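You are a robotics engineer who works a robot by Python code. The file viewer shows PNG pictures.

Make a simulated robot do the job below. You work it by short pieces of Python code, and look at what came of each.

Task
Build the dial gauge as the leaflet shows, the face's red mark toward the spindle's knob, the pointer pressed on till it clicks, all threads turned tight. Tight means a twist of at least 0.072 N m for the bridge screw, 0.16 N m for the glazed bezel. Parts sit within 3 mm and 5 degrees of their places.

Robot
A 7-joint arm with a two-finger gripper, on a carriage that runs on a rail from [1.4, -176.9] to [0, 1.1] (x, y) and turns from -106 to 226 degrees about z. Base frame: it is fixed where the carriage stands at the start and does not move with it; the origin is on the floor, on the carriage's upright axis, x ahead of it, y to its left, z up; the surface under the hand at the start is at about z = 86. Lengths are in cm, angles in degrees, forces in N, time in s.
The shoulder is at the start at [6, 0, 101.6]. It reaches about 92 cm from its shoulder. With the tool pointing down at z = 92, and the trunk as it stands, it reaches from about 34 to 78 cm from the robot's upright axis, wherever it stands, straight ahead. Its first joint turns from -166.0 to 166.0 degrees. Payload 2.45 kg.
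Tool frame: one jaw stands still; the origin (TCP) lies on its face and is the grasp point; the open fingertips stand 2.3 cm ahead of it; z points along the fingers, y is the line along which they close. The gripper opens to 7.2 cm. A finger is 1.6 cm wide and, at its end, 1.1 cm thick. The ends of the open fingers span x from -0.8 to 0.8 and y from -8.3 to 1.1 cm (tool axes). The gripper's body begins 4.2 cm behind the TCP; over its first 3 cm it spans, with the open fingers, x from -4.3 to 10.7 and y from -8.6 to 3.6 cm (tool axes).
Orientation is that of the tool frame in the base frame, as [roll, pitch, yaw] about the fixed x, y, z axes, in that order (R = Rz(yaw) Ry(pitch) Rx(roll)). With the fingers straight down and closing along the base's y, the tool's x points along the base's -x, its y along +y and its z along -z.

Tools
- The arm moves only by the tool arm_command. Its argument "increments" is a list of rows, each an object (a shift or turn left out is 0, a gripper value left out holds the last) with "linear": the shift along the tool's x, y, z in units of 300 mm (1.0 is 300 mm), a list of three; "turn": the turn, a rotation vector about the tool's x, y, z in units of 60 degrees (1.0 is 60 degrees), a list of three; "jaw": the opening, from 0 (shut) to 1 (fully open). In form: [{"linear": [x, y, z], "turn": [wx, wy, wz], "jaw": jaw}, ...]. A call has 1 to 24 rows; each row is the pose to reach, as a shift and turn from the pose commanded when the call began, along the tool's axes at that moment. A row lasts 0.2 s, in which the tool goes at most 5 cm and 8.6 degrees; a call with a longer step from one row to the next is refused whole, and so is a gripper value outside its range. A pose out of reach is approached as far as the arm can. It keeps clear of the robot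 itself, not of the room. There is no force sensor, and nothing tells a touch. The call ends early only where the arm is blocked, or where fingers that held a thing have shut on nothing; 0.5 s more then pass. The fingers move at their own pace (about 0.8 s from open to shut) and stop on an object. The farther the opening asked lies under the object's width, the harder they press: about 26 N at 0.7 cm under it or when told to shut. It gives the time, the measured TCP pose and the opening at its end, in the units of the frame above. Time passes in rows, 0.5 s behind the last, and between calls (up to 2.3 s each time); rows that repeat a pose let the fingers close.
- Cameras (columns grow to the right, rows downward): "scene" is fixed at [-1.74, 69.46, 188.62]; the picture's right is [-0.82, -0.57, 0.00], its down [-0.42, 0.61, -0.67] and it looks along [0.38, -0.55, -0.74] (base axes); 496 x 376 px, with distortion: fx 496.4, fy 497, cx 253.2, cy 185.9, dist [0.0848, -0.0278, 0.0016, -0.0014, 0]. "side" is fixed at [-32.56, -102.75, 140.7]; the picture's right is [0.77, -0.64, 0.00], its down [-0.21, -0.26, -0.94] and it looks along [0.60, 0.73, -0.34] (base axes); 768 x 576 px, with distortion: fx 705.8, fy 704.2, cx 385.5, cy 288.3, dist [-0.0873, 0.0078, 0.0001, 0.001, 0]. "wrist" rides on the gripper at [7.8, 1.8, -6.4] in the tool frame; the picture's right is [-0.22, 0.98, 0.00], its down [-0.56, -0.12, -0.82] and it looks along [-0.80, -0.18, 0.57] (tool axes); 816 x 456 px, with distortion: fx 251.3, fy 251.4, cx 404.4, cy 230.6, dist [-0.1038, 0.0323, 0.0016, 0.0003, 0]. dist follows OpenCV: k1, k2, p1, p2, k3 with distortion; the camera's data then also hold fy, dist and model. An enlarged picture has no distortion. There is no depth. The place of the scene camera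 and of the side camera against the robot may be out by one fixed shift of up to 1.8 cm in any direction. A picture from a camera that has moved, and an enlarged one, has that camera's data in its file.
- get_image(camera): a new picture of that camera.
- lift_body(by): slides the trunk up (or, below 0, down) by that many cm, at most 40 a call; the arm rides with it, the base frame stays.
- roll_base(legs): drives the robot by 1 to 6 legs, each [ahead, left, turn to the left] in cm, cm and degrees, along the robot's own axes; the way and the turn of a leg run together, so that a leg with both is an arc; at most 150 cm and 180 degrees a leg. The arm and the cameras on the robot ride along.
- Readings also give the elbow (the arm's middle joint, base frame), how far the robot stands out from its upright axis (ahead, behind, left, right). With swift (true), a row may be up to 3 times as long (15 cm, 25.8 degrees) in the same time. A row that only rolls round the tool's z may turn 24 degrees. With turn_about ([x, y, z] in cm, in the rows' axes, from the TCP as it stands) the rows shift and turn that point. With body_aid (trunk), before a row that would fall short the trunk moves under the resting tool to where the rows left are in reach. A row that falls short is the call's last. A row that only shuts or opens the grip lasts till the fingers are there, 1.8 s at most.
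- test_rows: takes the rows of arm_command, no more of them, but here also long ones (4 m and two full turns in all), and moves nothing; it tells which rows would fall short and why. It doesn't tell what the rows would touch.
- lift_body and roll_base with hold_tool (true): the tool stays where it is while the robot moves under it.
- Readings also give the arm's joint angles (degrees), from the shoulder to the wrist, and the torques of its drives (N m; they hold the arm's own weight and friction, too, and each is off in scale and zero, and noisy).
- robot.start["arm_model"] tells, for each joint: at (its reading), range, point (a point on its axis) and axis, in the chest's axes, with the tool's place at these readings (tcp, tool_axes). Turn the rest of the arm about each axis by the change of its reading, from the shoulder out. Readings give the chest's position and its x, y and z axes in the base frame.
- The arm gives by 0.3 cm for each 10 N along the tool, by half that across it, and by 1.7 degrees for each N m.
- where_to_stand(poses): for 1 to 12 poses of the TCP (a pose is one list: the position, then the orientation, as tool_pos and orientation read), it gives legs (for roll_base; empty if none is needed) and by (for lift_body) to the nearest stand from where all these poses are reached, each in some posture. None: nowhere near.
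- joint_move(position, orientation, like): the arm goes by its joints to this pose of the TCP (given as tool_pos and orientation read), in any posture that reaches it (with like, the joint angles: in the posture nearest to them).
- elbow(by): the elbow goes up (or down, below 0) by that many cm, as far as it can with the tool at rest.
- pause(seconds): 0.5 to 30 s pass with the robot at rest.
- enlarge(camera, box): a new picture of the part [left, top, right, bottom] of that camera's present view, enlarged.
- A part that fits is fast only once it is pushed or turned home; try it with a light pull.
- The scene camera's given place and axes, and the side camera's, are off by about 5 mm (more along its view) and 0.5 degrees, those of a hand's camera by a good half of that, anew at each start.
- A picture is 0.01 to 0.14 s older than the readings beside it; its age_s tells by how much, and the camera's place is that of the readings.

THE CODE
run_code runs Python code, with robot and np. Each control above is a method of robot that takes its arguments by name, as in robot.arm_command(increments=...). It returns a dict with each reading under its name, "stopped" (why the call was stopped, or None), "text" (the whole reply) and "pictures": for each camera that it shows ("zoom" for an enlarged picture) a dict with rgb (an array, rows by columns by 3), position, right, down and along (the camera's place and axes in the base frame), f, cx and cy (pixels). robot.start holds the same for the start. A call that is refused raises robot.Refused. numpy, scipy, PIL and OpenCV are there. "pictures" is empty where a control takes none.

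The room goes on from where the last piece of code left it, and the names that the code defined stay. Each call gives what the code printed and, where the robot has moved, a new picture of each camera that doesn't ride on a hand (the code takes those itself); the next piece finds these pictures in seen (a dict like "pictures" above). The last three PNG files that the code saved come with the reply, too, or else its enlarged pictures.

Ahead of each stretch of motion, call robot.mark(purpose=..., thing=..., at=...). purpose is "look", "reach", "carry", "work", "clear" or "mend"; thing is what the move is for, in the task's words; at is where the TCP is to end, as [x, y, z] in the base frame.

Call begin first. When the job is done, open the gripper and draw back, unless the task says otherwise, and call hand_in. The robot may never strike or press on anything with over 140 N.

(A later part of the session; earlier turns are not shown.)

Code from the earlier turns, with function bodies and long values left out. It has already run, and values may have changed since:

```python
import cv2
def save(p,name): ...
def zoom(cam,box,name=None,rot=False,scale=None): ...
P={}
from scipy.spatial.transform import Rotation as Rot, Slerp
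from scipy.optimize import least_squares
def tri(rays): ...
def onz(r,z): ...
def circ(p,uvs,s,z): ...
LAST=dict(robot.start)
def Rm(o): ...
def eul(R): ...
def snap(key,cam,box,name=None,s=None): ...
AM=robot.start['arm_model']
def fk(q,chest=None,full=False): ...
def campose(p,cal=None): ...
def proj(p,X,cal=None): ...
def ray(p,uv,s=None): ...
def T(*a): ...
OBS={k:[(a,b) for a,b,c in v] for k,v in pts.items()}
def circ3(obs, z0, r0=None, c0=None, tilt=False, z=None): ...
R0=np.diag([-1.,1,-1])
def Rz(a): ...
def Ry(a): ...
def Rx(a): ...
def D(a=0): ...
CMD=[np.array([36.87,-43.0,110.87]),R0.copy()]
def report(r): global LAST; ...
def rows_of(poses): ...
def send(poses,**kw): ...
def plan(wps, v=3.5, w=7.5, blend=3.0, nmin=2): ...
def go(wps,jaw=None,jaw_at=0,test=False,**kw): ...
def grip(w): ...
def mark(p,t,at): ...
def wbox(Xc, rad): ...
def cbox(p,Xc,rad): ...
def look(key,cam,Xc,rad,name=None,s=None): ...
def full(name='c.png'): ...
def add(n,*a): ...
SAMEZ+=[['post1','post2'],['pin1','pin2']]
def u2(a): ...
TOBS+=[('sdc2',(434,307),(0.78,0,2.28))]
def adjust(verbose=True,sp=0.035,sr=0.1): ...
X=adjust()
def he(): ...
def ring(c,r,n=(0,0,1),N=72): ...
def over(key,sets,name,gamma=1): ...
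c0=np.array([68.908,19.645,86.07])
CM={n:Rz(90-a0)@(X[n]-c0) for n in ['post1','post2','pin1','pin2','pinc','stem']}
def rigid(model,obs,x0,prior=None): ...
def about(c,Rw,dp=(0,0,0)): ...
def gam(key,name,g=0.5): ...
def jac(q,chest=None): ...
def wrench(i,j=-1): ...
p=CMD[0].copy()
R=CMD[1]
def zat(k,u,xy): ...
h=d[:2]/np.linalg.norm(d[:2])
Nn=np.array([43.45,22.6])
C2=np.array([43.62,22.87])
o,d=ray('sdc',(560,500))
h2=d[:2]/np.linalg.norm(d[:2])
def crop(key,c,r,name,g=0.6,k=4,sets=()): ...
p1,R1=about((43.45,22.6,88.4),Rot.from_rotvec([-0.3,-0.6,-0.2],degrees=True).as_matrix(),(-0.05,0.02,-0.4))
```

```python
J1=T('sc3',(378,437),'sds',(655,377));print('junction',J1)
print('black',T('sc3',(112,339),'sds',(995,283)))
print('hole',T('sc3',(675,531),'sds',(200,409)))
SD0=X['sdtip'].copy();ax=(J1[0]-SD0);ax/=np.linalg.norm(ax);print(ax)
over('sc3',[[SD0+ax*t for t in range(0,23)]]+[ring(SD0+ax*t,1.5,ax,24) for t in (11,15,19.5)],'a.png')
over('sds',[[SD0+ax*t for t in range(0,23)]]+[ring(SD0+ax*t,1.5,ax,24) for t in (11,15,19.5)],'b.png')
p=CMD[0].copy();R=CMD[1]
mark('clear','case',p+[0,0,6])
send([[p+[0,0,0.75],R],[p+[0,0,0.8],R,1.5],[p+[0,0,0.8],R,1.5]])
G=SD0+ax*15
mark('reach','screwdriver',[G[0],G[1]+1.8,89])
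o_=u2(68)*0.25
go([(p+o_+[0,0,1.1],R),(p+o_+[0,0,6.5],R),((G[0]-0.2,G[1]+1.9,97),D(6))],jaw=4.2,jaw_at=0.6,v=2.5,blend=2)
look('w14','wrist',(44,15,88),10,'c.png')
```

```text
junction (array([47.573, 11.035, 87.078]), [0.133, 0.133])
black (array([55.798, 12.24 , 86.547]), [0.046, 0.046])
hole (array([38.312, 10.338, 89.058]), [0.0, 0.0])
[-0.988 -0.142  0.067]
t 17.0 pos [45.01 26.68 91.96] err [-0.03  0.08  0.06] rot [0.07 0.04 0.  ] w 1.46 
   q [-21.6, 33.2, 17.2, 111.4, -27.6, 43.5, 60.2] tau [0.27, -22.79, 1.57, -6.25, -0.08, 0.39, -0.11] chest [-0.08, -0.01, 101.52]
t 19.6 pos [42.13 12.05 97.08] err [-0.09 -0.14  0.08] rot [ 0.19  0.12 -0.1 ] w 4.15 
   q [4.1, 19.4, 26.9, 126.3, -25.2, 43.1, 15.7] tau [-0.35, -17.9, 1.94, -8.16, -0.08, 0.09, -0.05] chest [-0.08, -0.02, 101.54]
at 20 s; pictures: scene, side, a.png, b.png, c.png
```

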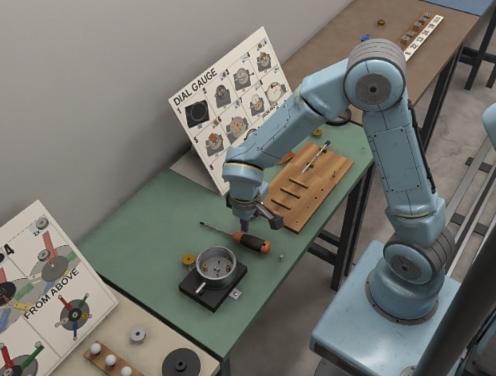

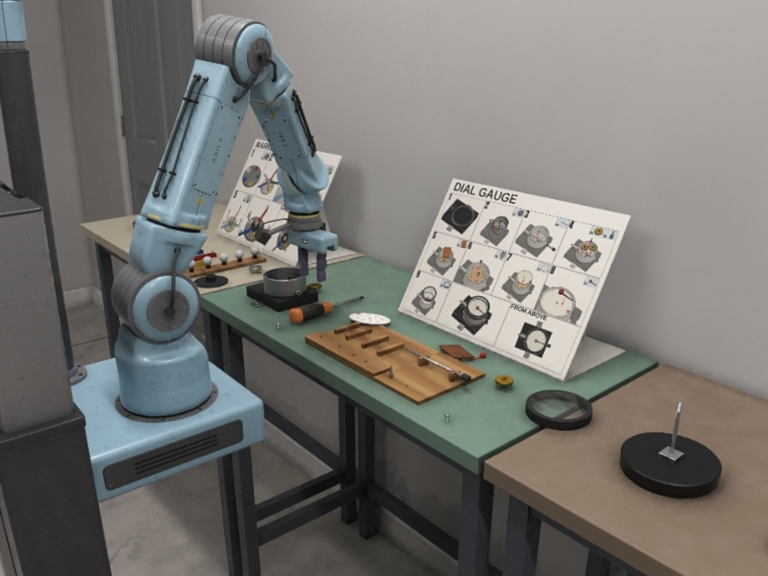

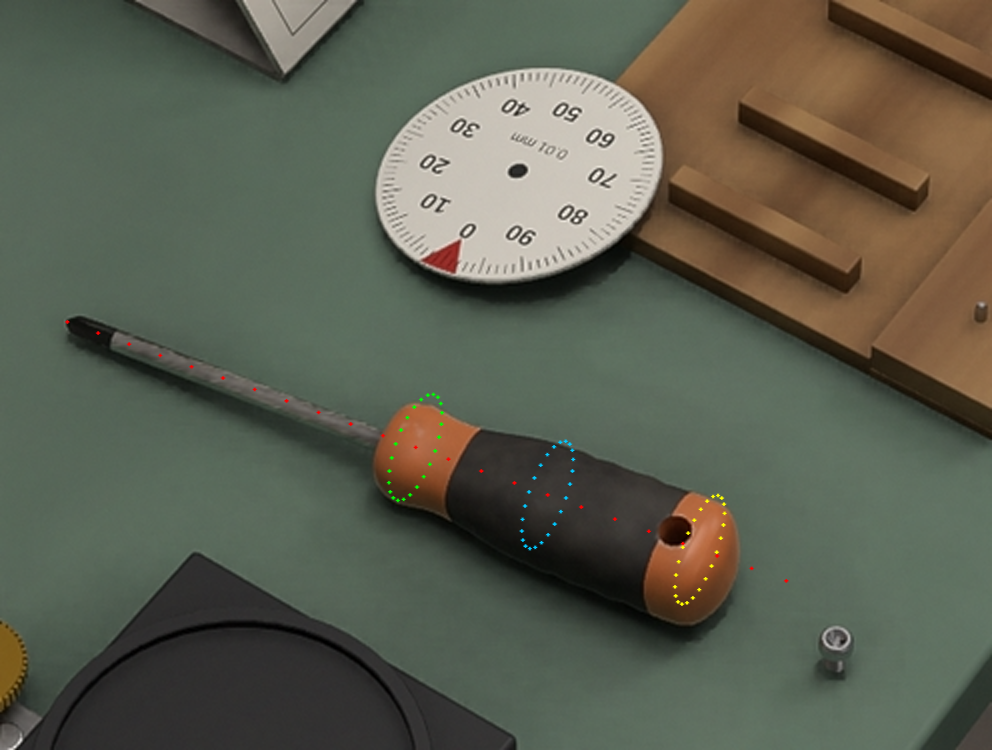

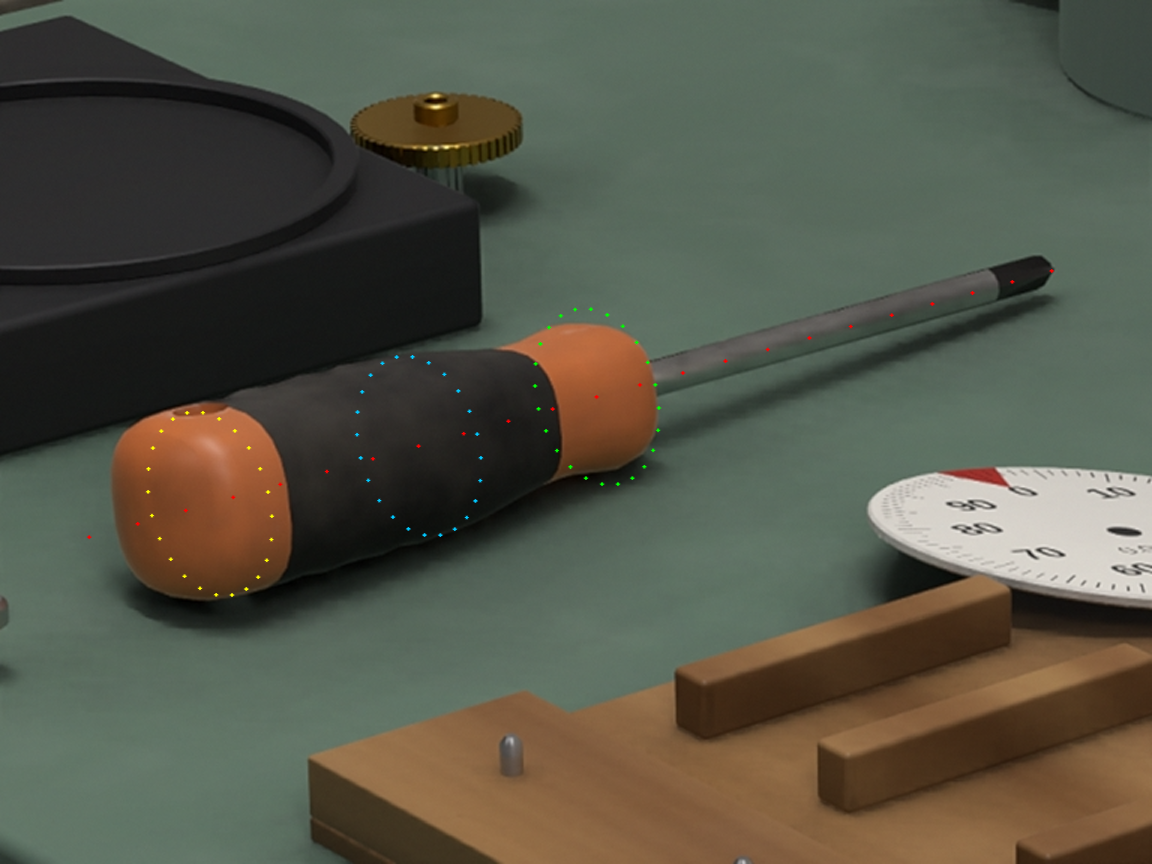

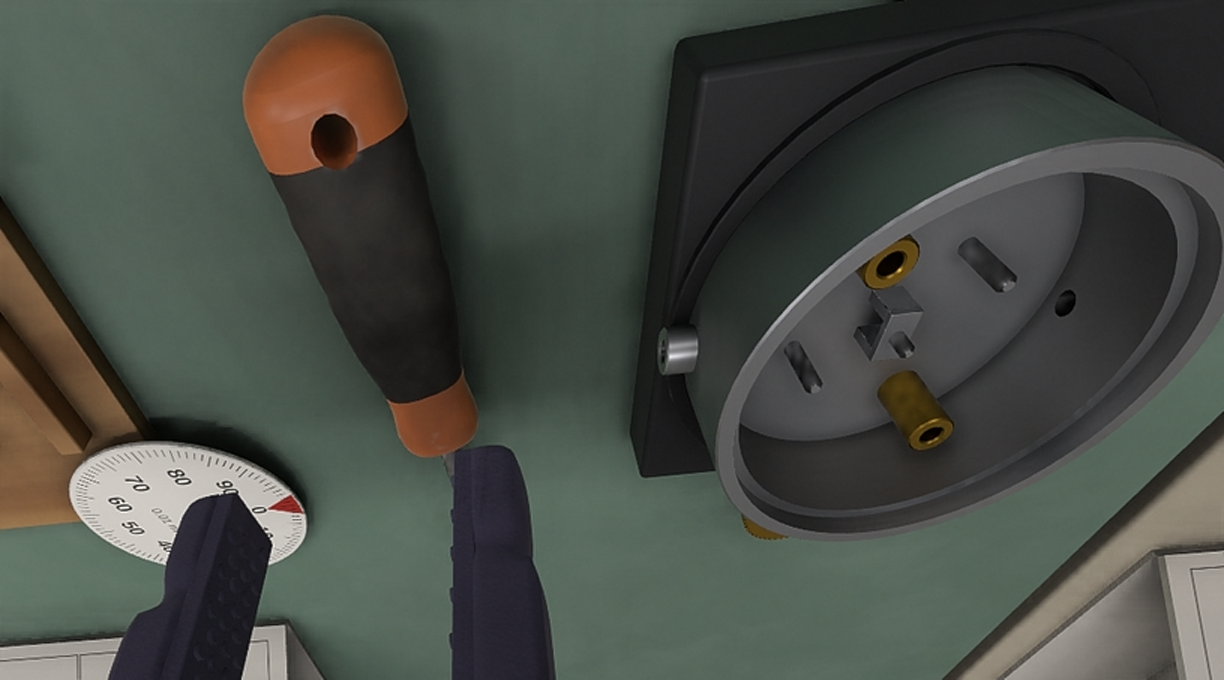

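```python
def line3(obs):
    # obs: list of (pic,[two or more pixels on the line]) -> point, direction
    N=[];b=[]
    for k,us in obs:
        rs=[ray(k,u) for u in us];n=np.linalg.svd(np.array([d for o,d in rs]))[2][-1];N.append(n);b.append(n@rs[0][0])
    N=np.array(N);d=np.linalg.svd(N)[2][-1]
    return N,np.array(b),d
def lpt(L,near):
    N,b,d=L;return np.linalg.lstsq(np.r_[N,[d]],np.r_[b,d@np.array(near)],rcond=None)[0]
L=line3([('sc3',[(67,323),(378,437),(676,556)]),('sds',[(1053,271),(655,377),(200,501)]),('w14',[(327,98),(433,418)])])
print(L[2],lpt(L,(42,10,87)),lpt(L,SD0),lpt(L,(37,10,87)))
look('w15','wrist',(43.4,21.8,90),4.8,'a.png');look('sc10','scene',(43.4,23,89.5),6.5,'b.png')
look('sc11','scene',(40,36,86),15,'c.png')
```

```text
[ 0.992  0.111 -0.062] [41.974 10.438 87.402] [57.264 12.154 86.445] [37.057  9.886 87.71 ]
at 20 s; pictures: a.png, b.png, c.png
```

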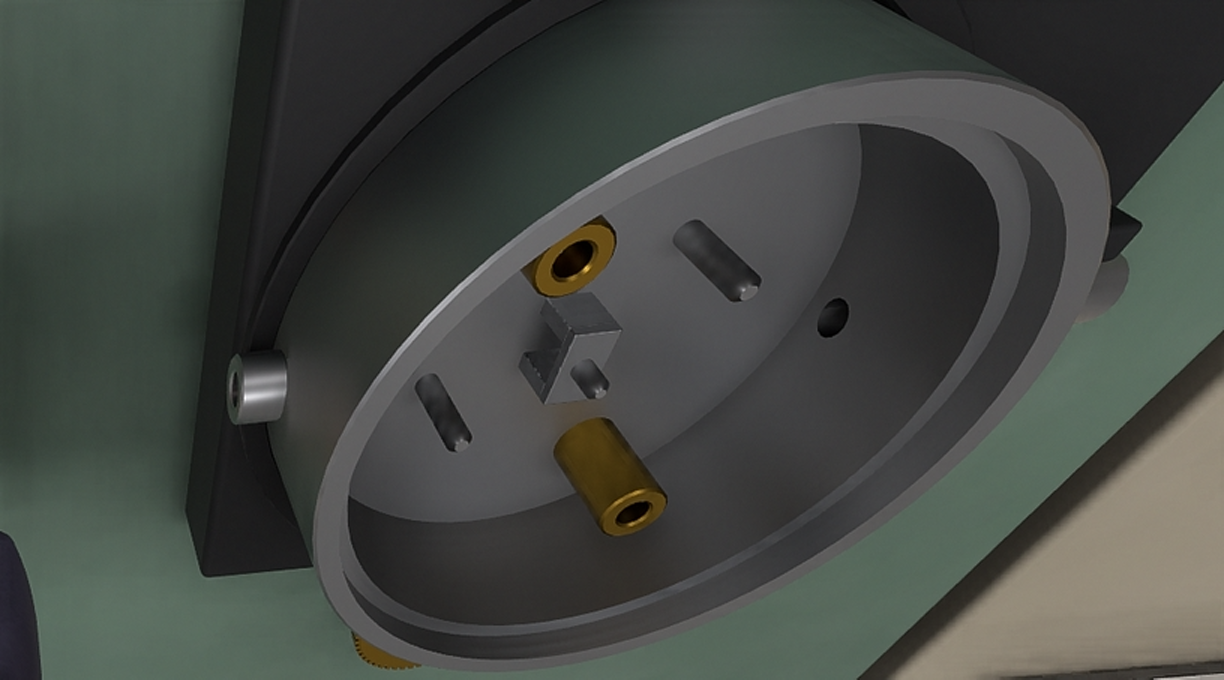

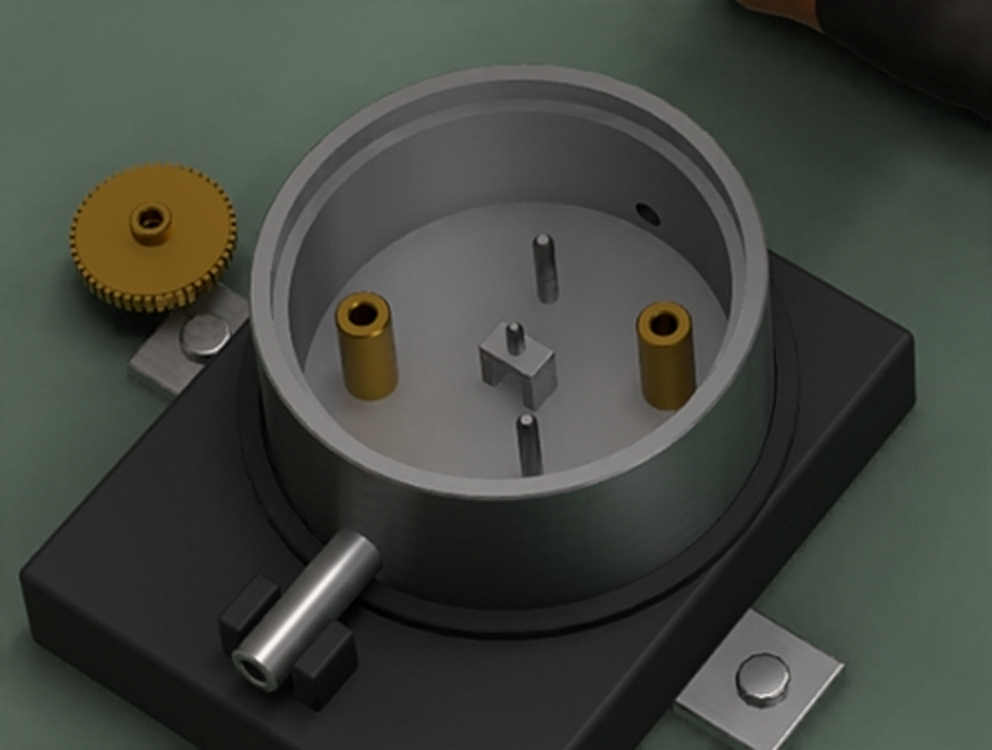

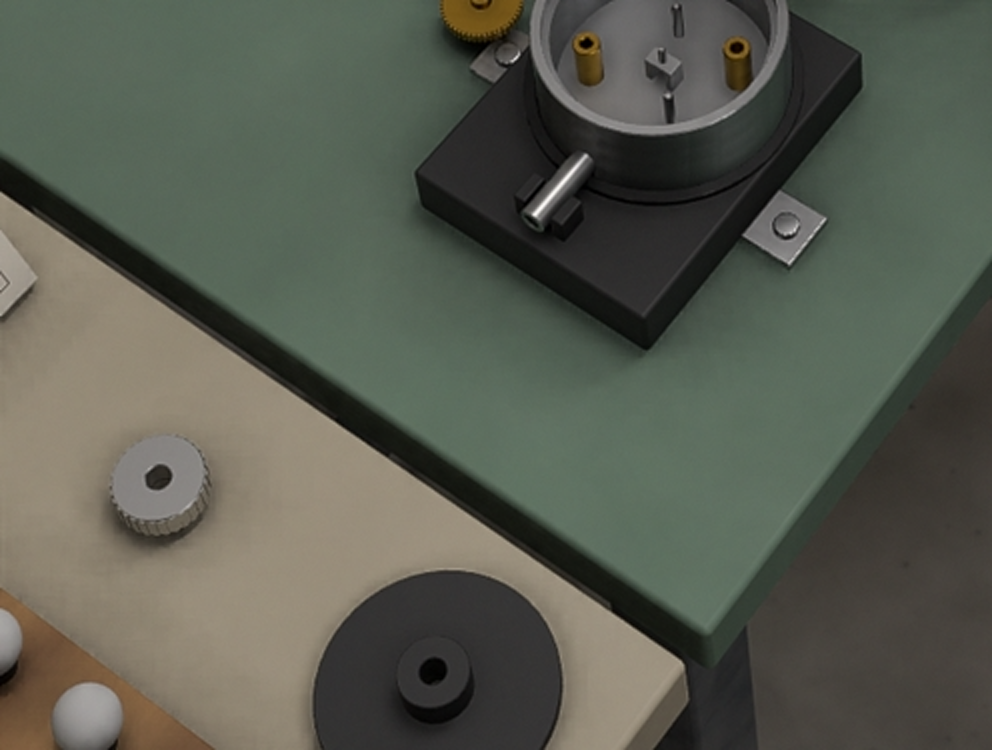

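```python
add('Post1','sc10',(364,313),'w15',(633,511),'sd7',(675,228));add('Post2','sc10',(664,323),'w15',(572,260))
add('Pin1','sc10',(526,419),'w15',(749,293));add('Pin2','sc10',(542,240),'w15',(461,445));add('Pinc','sc10',(514,326),'w15',(600,392))
add('red','w14',(268,509));add('gearA','sc10',(150,218),'sd7',(1097,353))
SAMEZ+=[['Post1','Post2'],['Pin1','Pin2']]
X=adjust(False)
for n in ['Post1','Post2','Pin1','Pin2','Pinc','gearA','gearB','sdtip']:print(n,X[n])
print([onz(ray('sc11',u),86.05) for u in [(708,634),(992,262),(0,152),(683,660)]],onz(ray('sc11',(435,690)),87))
lim=np.array(AM['range'])
def ik(p,R,q0,chest=None,it=60):
    q=np.array(q0,float)
    for _ in range(it):
        pp,RR=fk(q,chest);e=np.r_[(np.array(p)-pp)/100,Rot.from_matrix(R@RR.T).as_rotvec()]
        if np.linalg.norm(e)<1e-4:break
        J=jac(q).T;dq=np.degrees(J.T@np.linalg.solve(J@J.T+1e-4*np.eye(6),e));q+=dq*min(1,15/np.abs(dq).max())
    return q
def sim(poses,q=None,chest=None,start=None,verbose=True):
    q=np.array(LAST['joint angles'] if q is None else q,float);a=fk(q,chest)
    for p,R in poses:
        sl=Slerp([0,1],Rot.from_matrix([a[1],R]))
        for t in np.linspace(0,1,15)[1:]: q=ik(a[0]+(np.array(p)-a[0])*t,sl(t).as_matrix(),q,chest)
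        a=(np.array(p,float),R);f=fk(q,chest,True)[2]
        if verbose: print(np.array(p),q.round(0),'elbow',f[3].round(0),'wrist',f[5].round(0),'LIMIT' if ((q<lim[:,0])|(q>lim[:,1])).any() else '')
    return q
Hd=Ry(-90)@R0; Hu=Hd@Rz(180)
print(Hd,Hu)
sim([((36,37,89),D(0)),((30,37,100),D(0)),((33,37,88),Hd)])
sim([((36,37,89),D(0)),((36,37,100),D(90)),((36,37,100),D(179)),((33,34,88),Hu)])
sim([((36,37,89),D(0)),((36,37,100),D(-90)),((36,37,100),D(-179)),((33,34,88),Hu)])
```

```text
{'scene': array([-1.132,  0.429, -0.049,  0.323, -0.294,  0.113]), 'side': array([-0.065,  0.421,  0.983,  0.054,  0.236, -0.191]), 'wrist': array([ 0.215, -0.189, -0.001,  0.037, -0.211,  0.226])}
sd [0.204 0.22  0.118 0.094 0.088 0.047 0.112 0.112 0.136 0.048 0.051 0.077 0.038 0.038 0.041 0.118 0.078 0.07 ]
[[-0.024  0.008  0.007  0.045  0.041  0.052]
 [-0.024 -0.037  0.002 -0.081 -0.006  0.035]
 [-0.007 -0.021 -0.024  0.006  0.    -0.025]
 [ 0.096  0.019  0.002  0.026 -0.046 -0.021]]
stem [66.677 26.88  86.836] ('sdc', 3.6)
[('wf', array([-21.5,  -0.2])), ('wf2', array([-0.1, -4.1])), ('wf2', array([5.9, 1.9])), ('sdf', array([1.9, 0.2])), ('sdf', array([ 7. , -2.8])), ('sdf', array([-4.3, -4.8])), ('scf', array([0.4, 1.1])), ('scf', array([-0.6,  1.6])), ('sdc2', array([-3.4,  0.5]))]
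Post1 [45.701 23.951 90.694]
Post2 [41.16  21.044 90.682]
Pin1 [42.094 23.92  90.4  ]
Pin2 [44.189 20.721 90.389]
Pinc [43.438 22.511 90.438]
gearA [51.6   23.225 87.914]
gearB [ 49.204 -35.027  87.914]
sdtip [57.216 12.403 86.423]
[array([30.322, 37.419, 86.05 ]), array([30.297, 20.766, 86.05 ]), array([62.611, 37.661, 86.05 ]), array([30.461, 38.579, 86.05 ])] [36.093 44.189 87.   ]
[[-0.  0.  1.]
 [ 0.  1.  0.]
 [-1.  0. -0.]] [[ 0.  0.  1.]
 [ 0. -1.  0.]
 [ 1.  0. -0.]]
[36 37 89] [-36.  37.  20. 111. -32.  41.  59.] elbow [ 27.  17. 132.] wrist [ 36.  37. 107.] 
[ 30  37 100] [-37.  23.  26. 113. -28.  55.  55.] elbow [ 20.  13. 138.] wrist [ 30.  37. 118.] 
[33 37 88] [ -95.   60.  -22.  126. -123.   85.  162.] elbow [  4.  37. 119.] wrist [15. 37. 88.] 
[36 37 89] [-36.  37.  20. 111. -32.  41.  59.] elbow [ 27.  17. 132.] wrist [ 36.  37. 107.] 
[ 36  37 100] [-17.  32.  47. 106. -46.  63. -30.] elbow [ 28.  10. 134.] wrist [ 36.  37. 118.] 
[ 36  37 100] [  -9.   40.   63.  106.  -61.   71. -111.] elbow [ 32.   7. 132.] wrist [ 36.  37. 118.] 
[33 34 88] [ -70.   57.    6.  132. -147.  120.  -34.] elbow [ 18.  34. 120.] wrist [15. 34. 88.] 
[36 37 89] [-36.  37.  20. 111. -32.  41.  59.] elbow [ 27.  17. 132.] wrist [ 36.  37. 107.] 
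[ 36  37 100] [-51.  25.  -0. 106. -15.  57. 126.] elbow [ 19.  16. 137.] wrist [ 36.  37. 118.] 
[ 36  37 100] [-68.  27. -23. 106.  -3.  58. 202.] elbow [ 15.  19. 136.] wrist [ 36.  37. 118.] LIMIT
[33 34 88] [-133.  106.  -75.  132.   15.   -1.  277.] elbow [-18.  31.  89.] wrist [15. 34. 88.] LIMIT
at 20 s; pictures: none, as the robot has not moved
```

```python
def dist_ray(k,u,Xp):
    o,d=ray(k,u);return np.linalg.norm(np.cross(np.array(Xp)-o,d))
def dline(k,u,p,dv):
    o,d=ray(k,u);n=np.cross(d,dv);n/=np.linalg.norm(n);return (o-p)@n
G=np.array([42.35,10.5,87.38]);dv=np.array([0.991,0.118,-0.063])
print([round(dline('w14',u,G,dv),2) for u in [(244,100),(408,100),(322,290),(455,270)]])
SDHOME=(G.copy(),6.8)
n=u2(96.8);z=np.array([0,0,1.])
mark('reach','screwdriver',G+1.62*n+1.5*z)
go([(G+2.0*n+4.5*z,D(6.8)),(G+1.62*n+1.5*z,D(6.8))],v=2.2,blend=1.5)
grip(0)
G2=np.array([35.4,34.3,87.38]);n2=u2(90)
mark('carry','screwdriver',G2+1.55*n2+1.5*z)
go([(G+1.62*n+9.0*z,D(6.8)),(G2+1.55*n2+9.0*z,D(0)),(G2+1.55*n2+2.3*z,D(0))],v=3.5,blend=2.5)
look('sd8','side',(40,34,88),13,'a.png');look('sc12','scene',(40,34,88),13,'b.png');full()
```

```text
[np.float64(1.58), np.float64(-1.56), np.float64(1.71), np.float64(-1.65)]
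t 21.2 pos [42.21 12.05 88.88] err [ 0.05 -0.06  0.  ] rot [0.19 0.12 0.1 ] w 4.15 
   q [-2.7, 29.3, 19.4, 130.0, -30.0, 27.7, 27.1] tau [-0.33, -19.93, 1.99, -5.62, 0.01, -0.11, 0.0] chest [-0.09, -0.02, 101.54]
t 21.9 pos [42.3  12.02 88.9 ] err [ 0.14 -0.09  0.02] rot [0.19 0.12 0.1 ] w 3.23 
   q [-2.5, 29.3, 19.4, 129.9, -30.0, 27.7, 26.9] tau [0.75, -20.56, 2.44, -6.52, 0.02, 0.12, -0.14] chest [-0.08, -0.02, 101.54]
t 24.9 pos [35.39 35.9  89.77] err [-0.01  0.05  0.09] rot [0.1 0.3 0.1] w 3.23 
   q [-33.3, 35.9, 23.2, 113.7, -33.6, 40.6, 61.3] tau [-0.23, -24.77, 2.64, -8.14, 0.09, 0.19, -0.06] chest [-0.07, -0.01, 101.52]
at 25 s; pictures: scene, side, a.png, b.png, c.png
```

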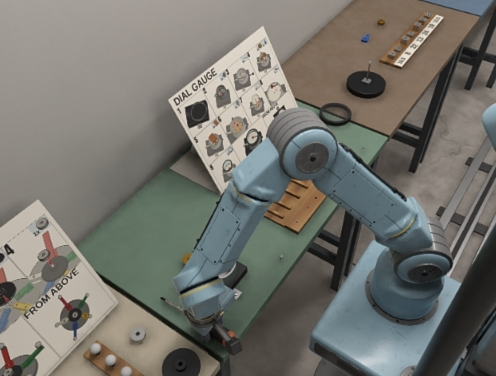

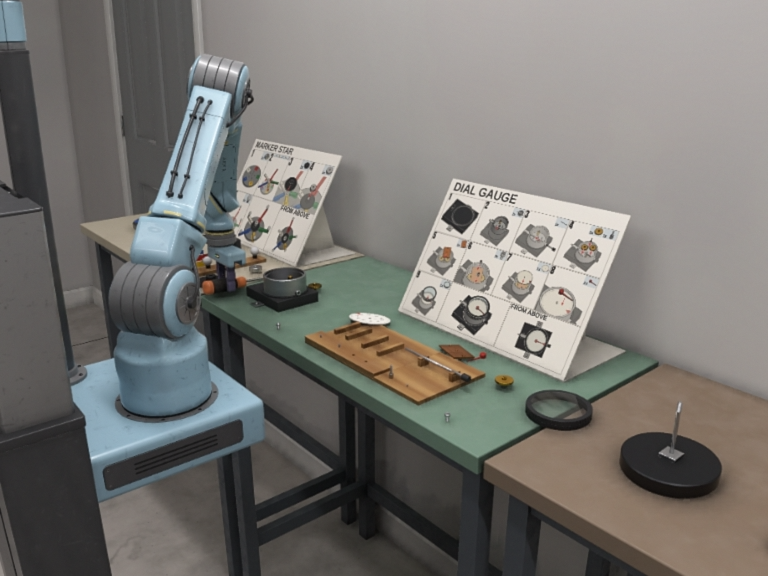

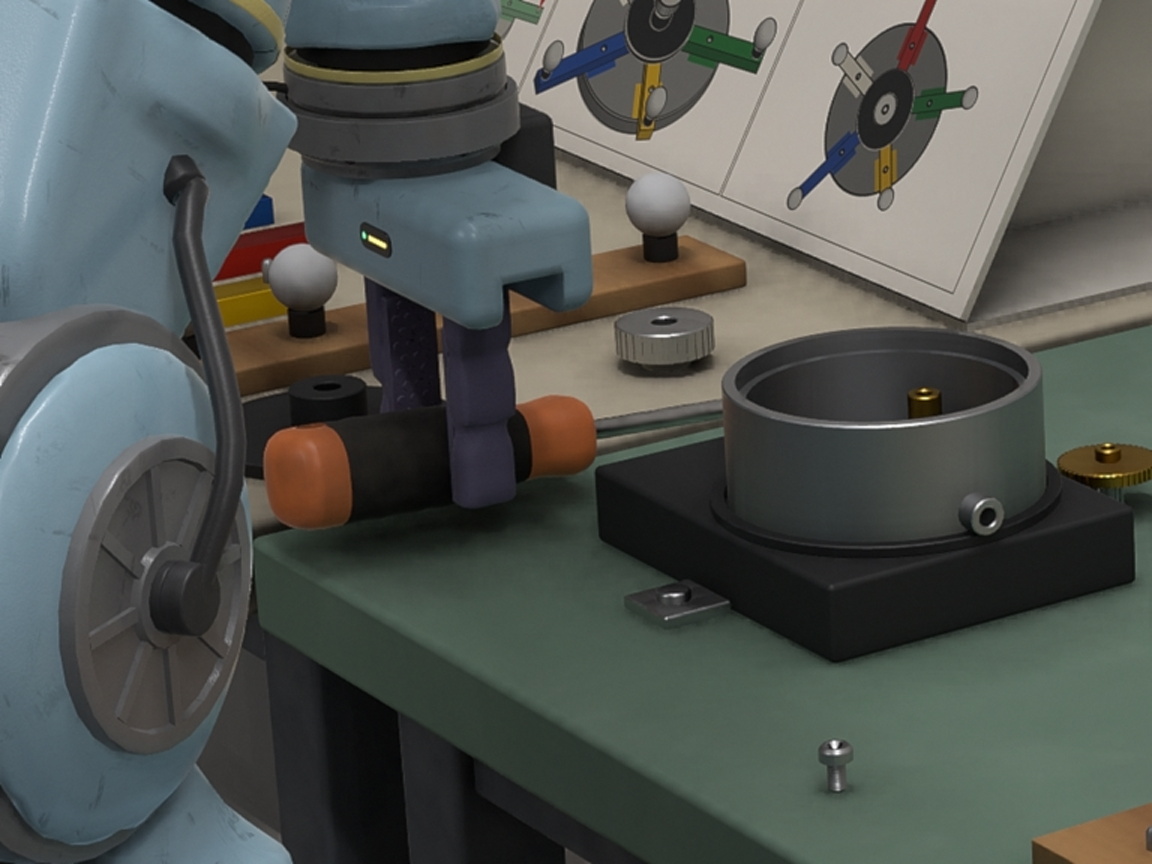

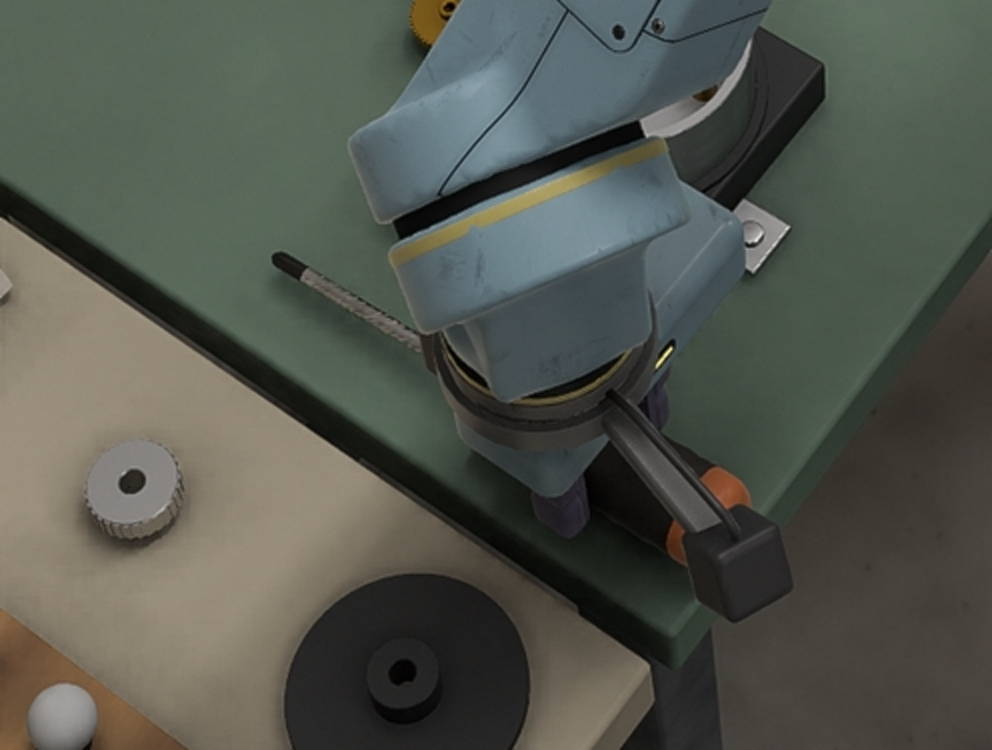

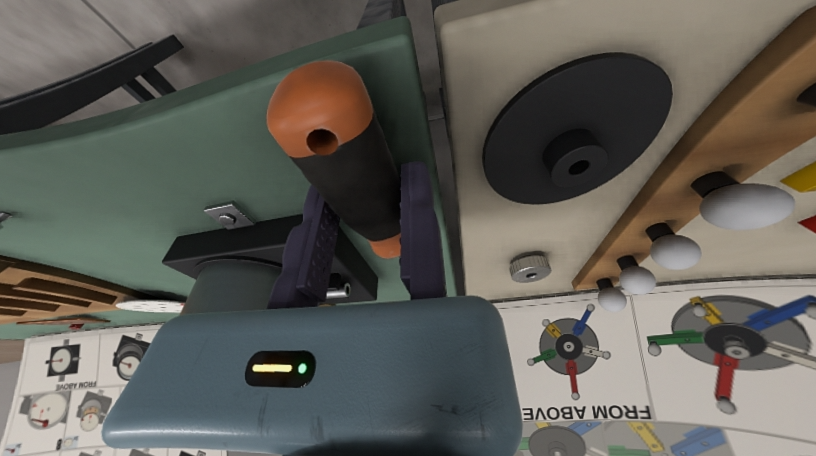

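```python
tip=T('sc4',(366,477),'sd2',(379,259),'w3',(380,234))[0];ke=T('sd2',(787,456),'w1',(354,236))[0]
L=line3([('sc4',[(370,472),(608,199)]),('sd2',[(385,262),(738,430)]),('w1',[(445,214),(1224,38)])])
print(tip,ke,L[2],lpt(L,tip),lpt(L,ke))
p=CMD[0].copy()
go([(p+[0,0,-0.88],D(0))],v=0.6)
mark('clear','screwdriver',p+[0,0.3,8])
grip(4.2)
K=lpt(L,ke+[0,0.7,0])
mark('reach','spindle',K+[-0.75,0,1.8])
go([(p+[0,0.3,0],D(0)),(p+[0,0.3,9],D(0)),((42,-5,99),D(55)),(K+[-1.1,0,9],D(90)),(K+[-1.1,0,5],D(90))],jaw=2.4,jaw_at=0.4,v=4.8,w=8.4,blend=4)
he()
full('a.png');look('w16','wrist',K+[0,2,0],4,'b.png');look('sd9','side',K+[0,2,1],7,'c.png')
```

```text
[ 43.598 -16.569  88.25 ] [ 43.642 -32.239  88.26 ] [-0.006 -1.     0.013] [ 43.762 -16.572  88.099] [ 43.663 -32.239  88.299]
t 26.1 pos [35.44 35.87 88.86] err [0.04 0.02 0.06] rot [0.1 0.2 0.1] w 3.23 
   q [-33.7, 36.7, 22.5, 113.9, -33.9, 39.3, 62.1] tau [0.03, -25.12, 3.21, -6.5, 0.1, 0.16, -0.1] chest [-0.08, -0.02, 101.52]
t 26.7 pos [35.43 35.86 88.86] err [0.03 0.01 0.06] rot [0.1 0.2 0.1] w 4.15 
   q [-33.7, 36.7, 22.5, 114.0, -33.9, 39.2, 62.0] tau [0.44, -23.68, 2.44, -7.65, 0.13, 0.18, -0.06] chest [-0.08, -0.02, 101.52]
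t 31.0 pos [ 42.62 -31.74  93.08] err [ 0.05 -0.2  -0.21] rot [ 0.   0.2 -0.1] w 2.36 
   q [63.4, 35.9, 31.3, 108.2, -39.9, 50.5, -120.3] tau [-0.2, -24.05, 2.93, -8.26, 0.05, -0.16, 0.1] chest [-0.09, -0.0, 101.55]
cam vs read [ 7.753  1.649 -6.494] [-39.048 -48.695  93.679] vs cmd [ 7.951  1.588 -6.29 ] [-39.155 -48.588  93.874]
at 31 s; pictures: scene, side, a.png, b.png, c.png
```

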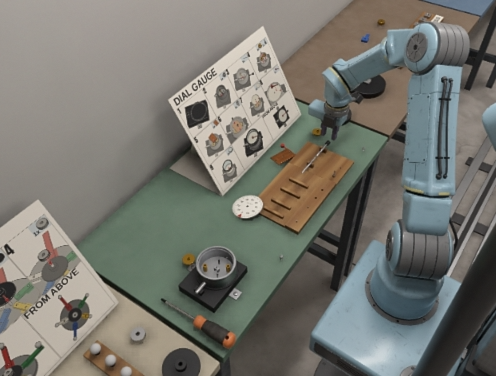

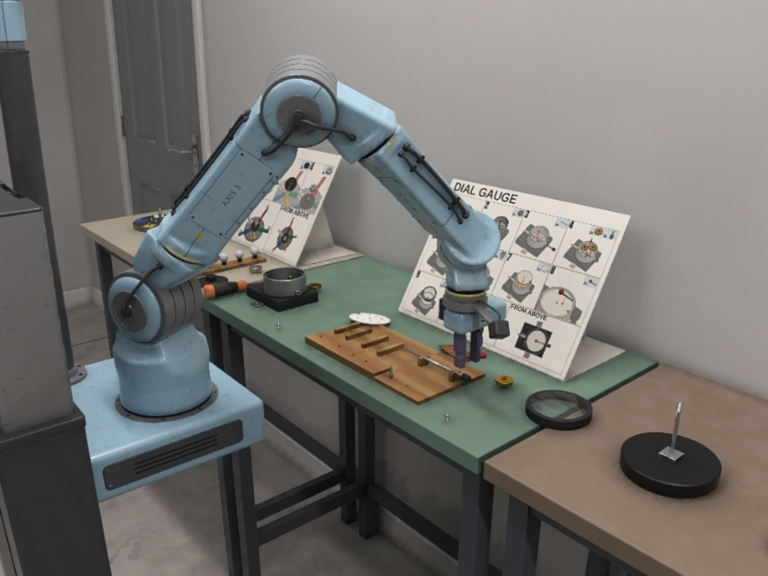

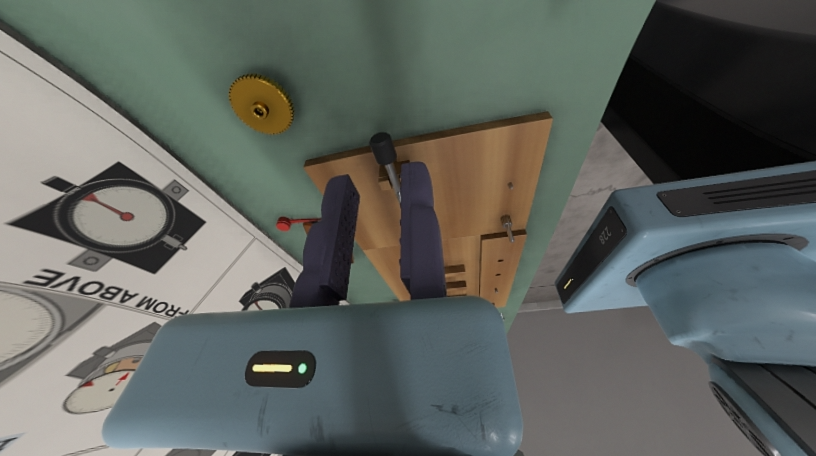

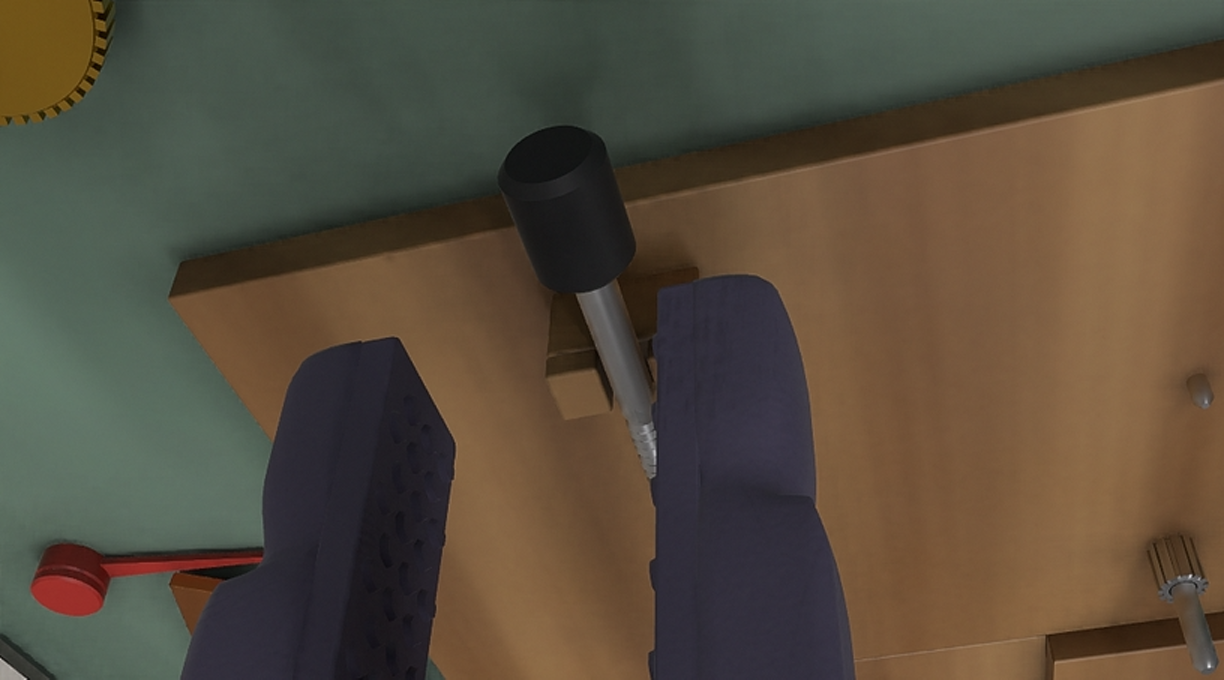

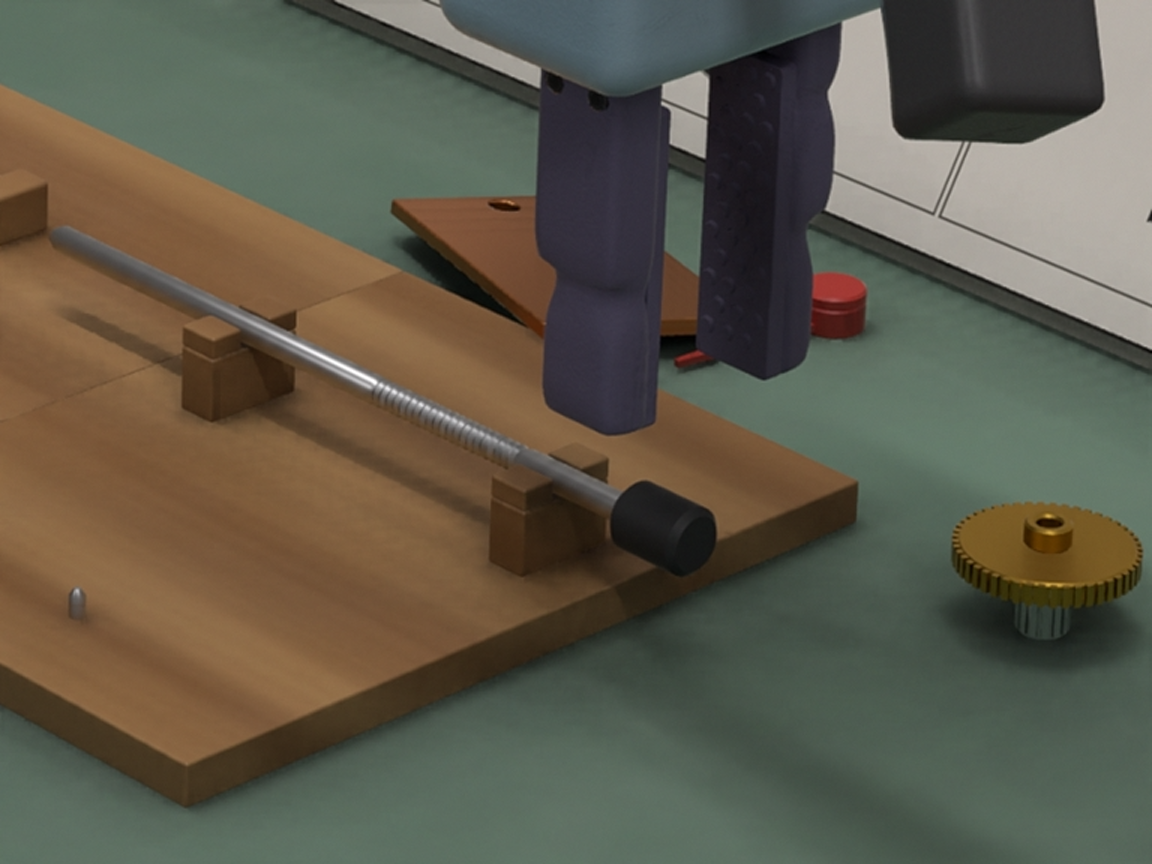

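```python
look('w17','wrist',X['gearB'],2.5,'a.png');look('w18','wrist',(35.5,-25,87.5),5,'b.png');look('sd10','side',(36.2,-21.7,88),4,'c.png')
print(proj('w17',X['gearB']),proj('w18',X['pin']),proj('w16',X['tray1']),proj('w16',X['ptr']),proj('w16',ke))
```

```text
[653.919 370.897] [520.51  560.686] [165.862 306.21 ] [ 63.262 600.664] [554.703 168.772]
at 31 s; pictures: a.png, b.png, c.png
```

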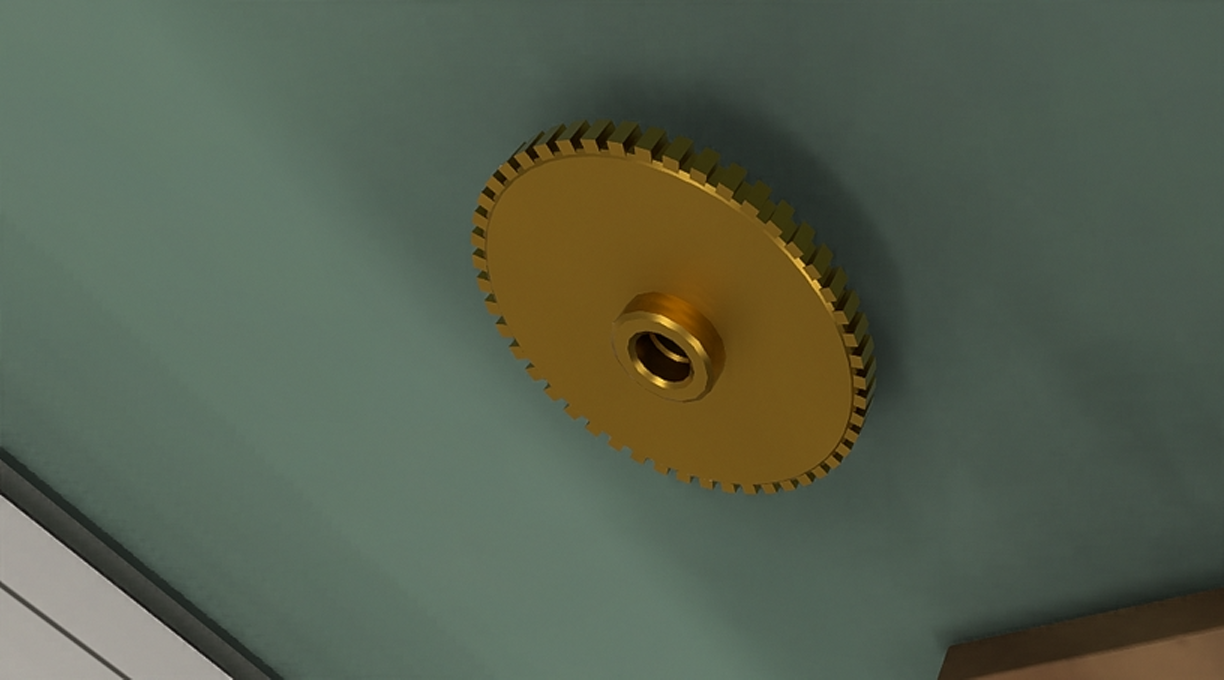

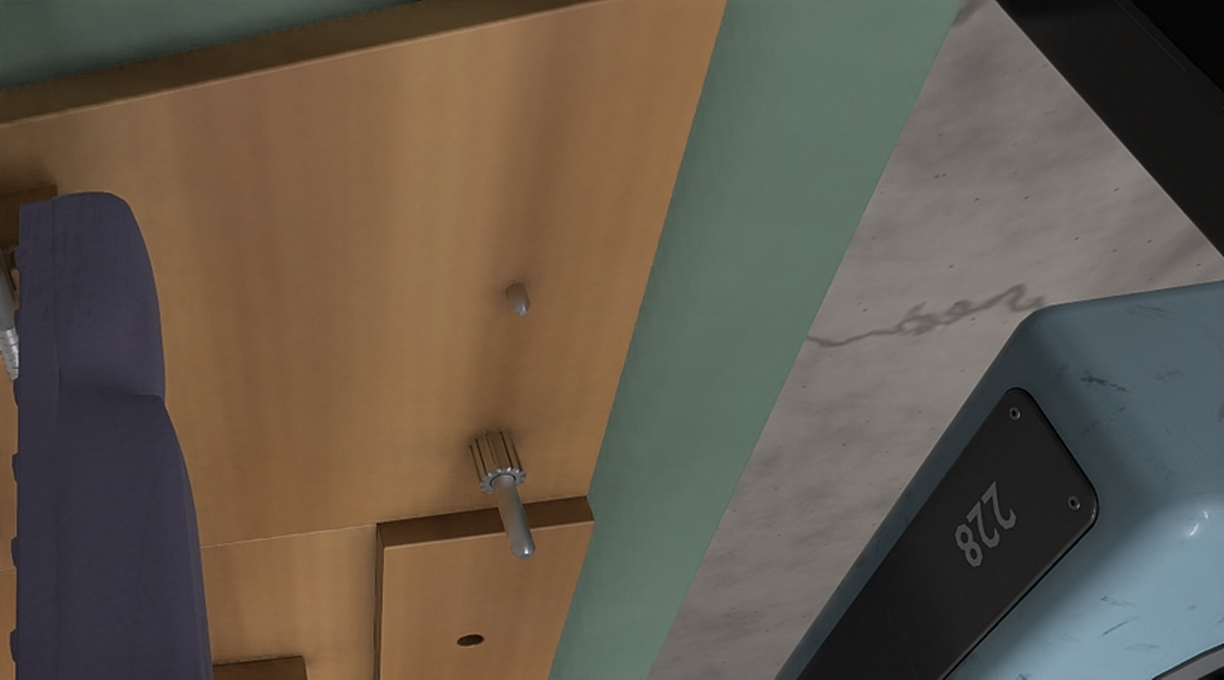

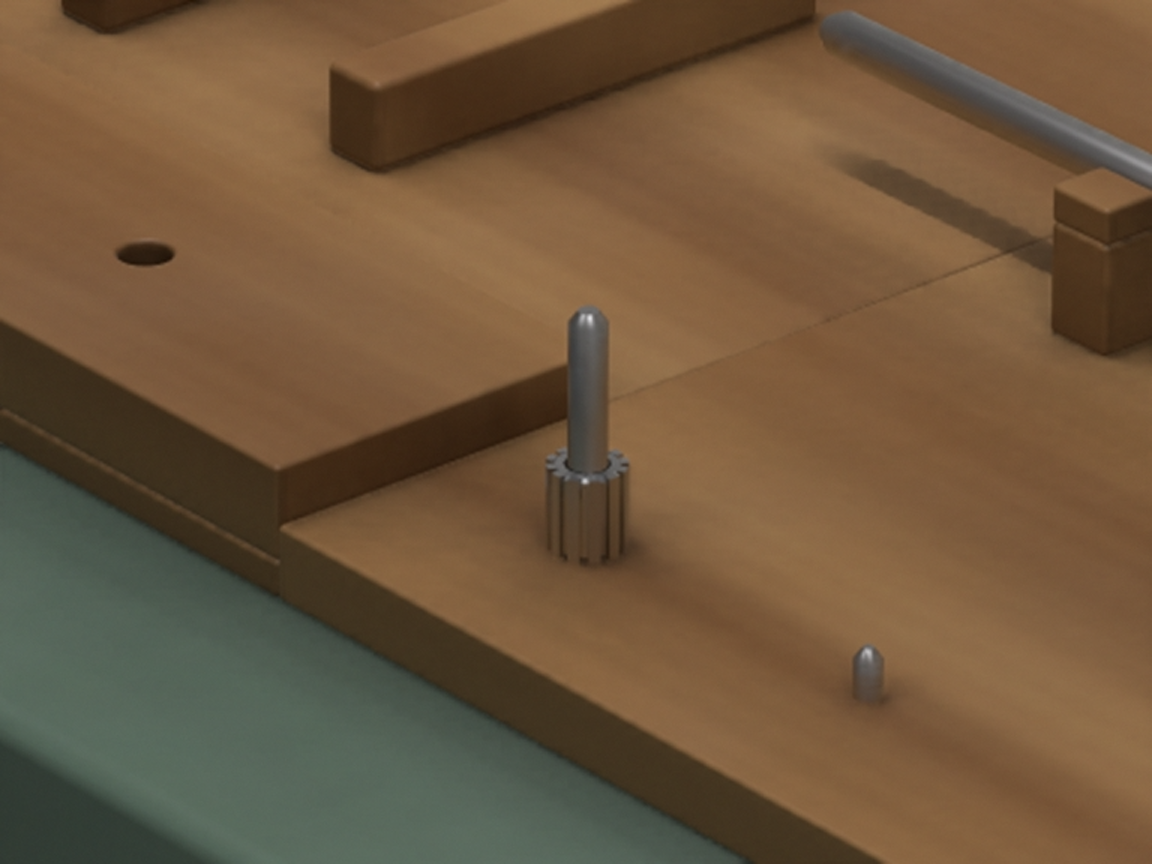

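```python
add('gearB','w17',(662,359),'sd9',(1048,521));add('pin','w18',(526,553),'sd10',(588,308));add('tray1','w16',(169,296),'sd9',(858,482));add('ptr','w16',(68,594))
add('knob','w16',(552,155),'sd9',(698,545),'w1',(354,236))
add('peg','w18',(523,311),'sd10',(868,647),'sc4',(749,421));add('thole','w18',(470,640),'sd10',(145,253),'sc4',(567,646))
TOBS+=[('sd9',(656,423),(0.78,0,2.28)),('sd9',(763,380),(0.78,-2.38,2.28)),('sd9',(696,347),(-0.78,-2.38,2.28))]
X=adjust(False,sp=0.07,sr=0.12)
def pnp(obs,sr=0.15):
    # true wrist camera pose from known points: obs (point or name, pic, uv)
    p=P[obs[0][1]]
    def f(n):
        return np.r_[np.ravel([proj(k,(lambda W:W+n[:3]+np.cross(np.radians(n[3:]),W-p['tp']))(X[a] if isinstance(a,str) else np.array(a)))-u for a,k,u in obs])/1.2,n[:3]/0.1,n[3:]/sr]
    s=least_squares(f,np.zeros(6));return s.x,s.fun[:2*len(obs)].round(1)
seenst={}
for n,v in OBS.items():
    for k,u in v:
        if P[k]['cam']=='wrist': seenst.setdefault(tuple(P[k]['position']),[]).append((n,k,u))
for st,ob in seenst.items():
    n,_=pnp(ob);p=P[ob[0][1]];o,R=campose(p);Q=Rot.from_rotvec(-n[3:],degrees=True).as_matrix()
    o=p['tp']+Q@(o-p['tp'])-n[:3];R=Q@R
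    cp=p.get('cp',np.array([36.87,-43.0,110.87]));cR=p.get('cR',R0)
    print(ob[0][1],'read',p['tR'].T@(o-p['tp']),Rot.from_matrix(p['tR'].T@R).as_rotvec(degrees=True),'cmd',cR.T@(o-cp),Rot.from_matrix(cR.T@R).as_rotvec(degrees=True))
for n in ['knob','Post1','Post2','Pin1','Pin2','Pinc','gearA','gearB','pin','scrA','scrB','ptr']:print(n,X[n])
L=line3([('sc4',[(370,472),(608,199)]),('sd9',[(58,235),(613,501)]),('w1',[(445,214),(1224,38)]),('w16',[(596,288),(635,400)])])
print(L[2],lpt(L,tip),lpt(L,ke),T('sc4',(366,477),'sd10',(820,25),'w3',(380,234)))
print([dline('w16',u,X['knob'],L[2]) for u in [(500,180),(606,150)]],[dline('w16',u,X['knob'],L[2]) for u in [(577,293),(616,283)]])
```

```text
{'scene': array([-1.   ,  0.463,  0.011,  0.346, -0.34 ,  0.109]), 'side': array([-0.037,  0.494,  0.944,  0.079,  0.23 , -0.24 ]), 'wrist': array([ 0.169, -0.2  ,  0.021, -0.009, -0.162,  0.217])}
sd [0.215 0.209 0.144 0.087 0.089 0.046 0.104 0.103 0.14  0.044 0.047 0.066 0.038 0.036 0.041 0.106 0.085 0.075]
[[-0.053  0.007  0.011  0.053  0.009  0.044]
 [-0.02  -0.059  0.025 -0.05  -0.027  0.055]
 [-0.084 -0.006 -0.08  -0.063 -0.006  0.021]
 [ 0.017 -0.022 -0.032  0.016 -0.025 -0.014]
 [ 0.139  0.014 -0.023  0.018 -0.026 -0.039]]
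stem [66.648 26.845 86.847] ('sdc', 3.2)
[('wf', array([-14.7,  -1. ])), ('wf2', array([ 2.8, -4.9])), ('wf2', array([8.8, 1.4])), ('sdf', array([ 0.2, -1.2])), ('sdf', array([ 5.3, -4.1])), ('sdf', array([-6.5, -6.1])), ('scf', array([0.6, 1.3])), ('scf', array([-0.3,  1.8])), ('sdc2', array([-3.7,  0.5])), ('sd9', array([ 5.7, -1.7])), ('sd9', array([2.2, 1. ])), ('sd9', array([-0.8,  1.6]))]
w1 read [ 7.86   1.838 -6.485] [-39.    -48.788  93.947] cmd [ 7.87   1.848 -6.455] [-39.    -48.788  93.947]
w17 read [ 7.814  1.751 -6.39 ] [-39.109 -48.821  93.956] cmd [ 8.012  1.69  -6.186] [-39.216 -48.714  94.15 ]
w8 read [ 7.903  2.008 -6.33 ] [-38.992 -48.918  93.95 ] cmd [ 8.013  1.998 -6.3  ] [-38.992 -48.918  93.95 ]
w14 read [ 7.83   1.894 -6.288] [-39.237 -48.794  93.973] cmd [ 7.924  1.753 -6.388] [-39.256 -48.616  94.189]
w9 read [ 7.884  1.909 -6.431] [-39.107 -48.88   93.753] cmd [ 7.849  1.875 -6.468] [-39.081 -48.372  93.655]
knob [ 43.787 -32.29   88.163]
Post1 [45.678 23.905 90.688]
Post2 [41.145 20.999 90.679]
Pin1 [42.077 23.871 90.396]
Pin2 [44.169 20.68  90.386]
Pinc [43.419 22.466 90.436]
gearA [51.582 23.184 87.914]
gearB [ 49.224 -35.053  87.917]
pin [ 36.222 -21.742  89.159]
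scrA [33.651  9.548 87.186]
scrB [ 34.52  -36.839  87.19 ]
ptr [ 55.216 -24.806  86.677]
[ 0.006  1.    -0.011] [ 43.765 -16.571  88.128] [ 43.675 -32.239  88.297] (array([ 43.609, -16.608,  88.232]), [0.087, 0.054, 0.083])
[np.float64(0.4979105994946413), np.float64(-0.657255299484836)] [np.float64(0.14945172796799452), np.float64(-0.31709296499669676)]
at 31 s; pictures: none, as the robot has not moved
```

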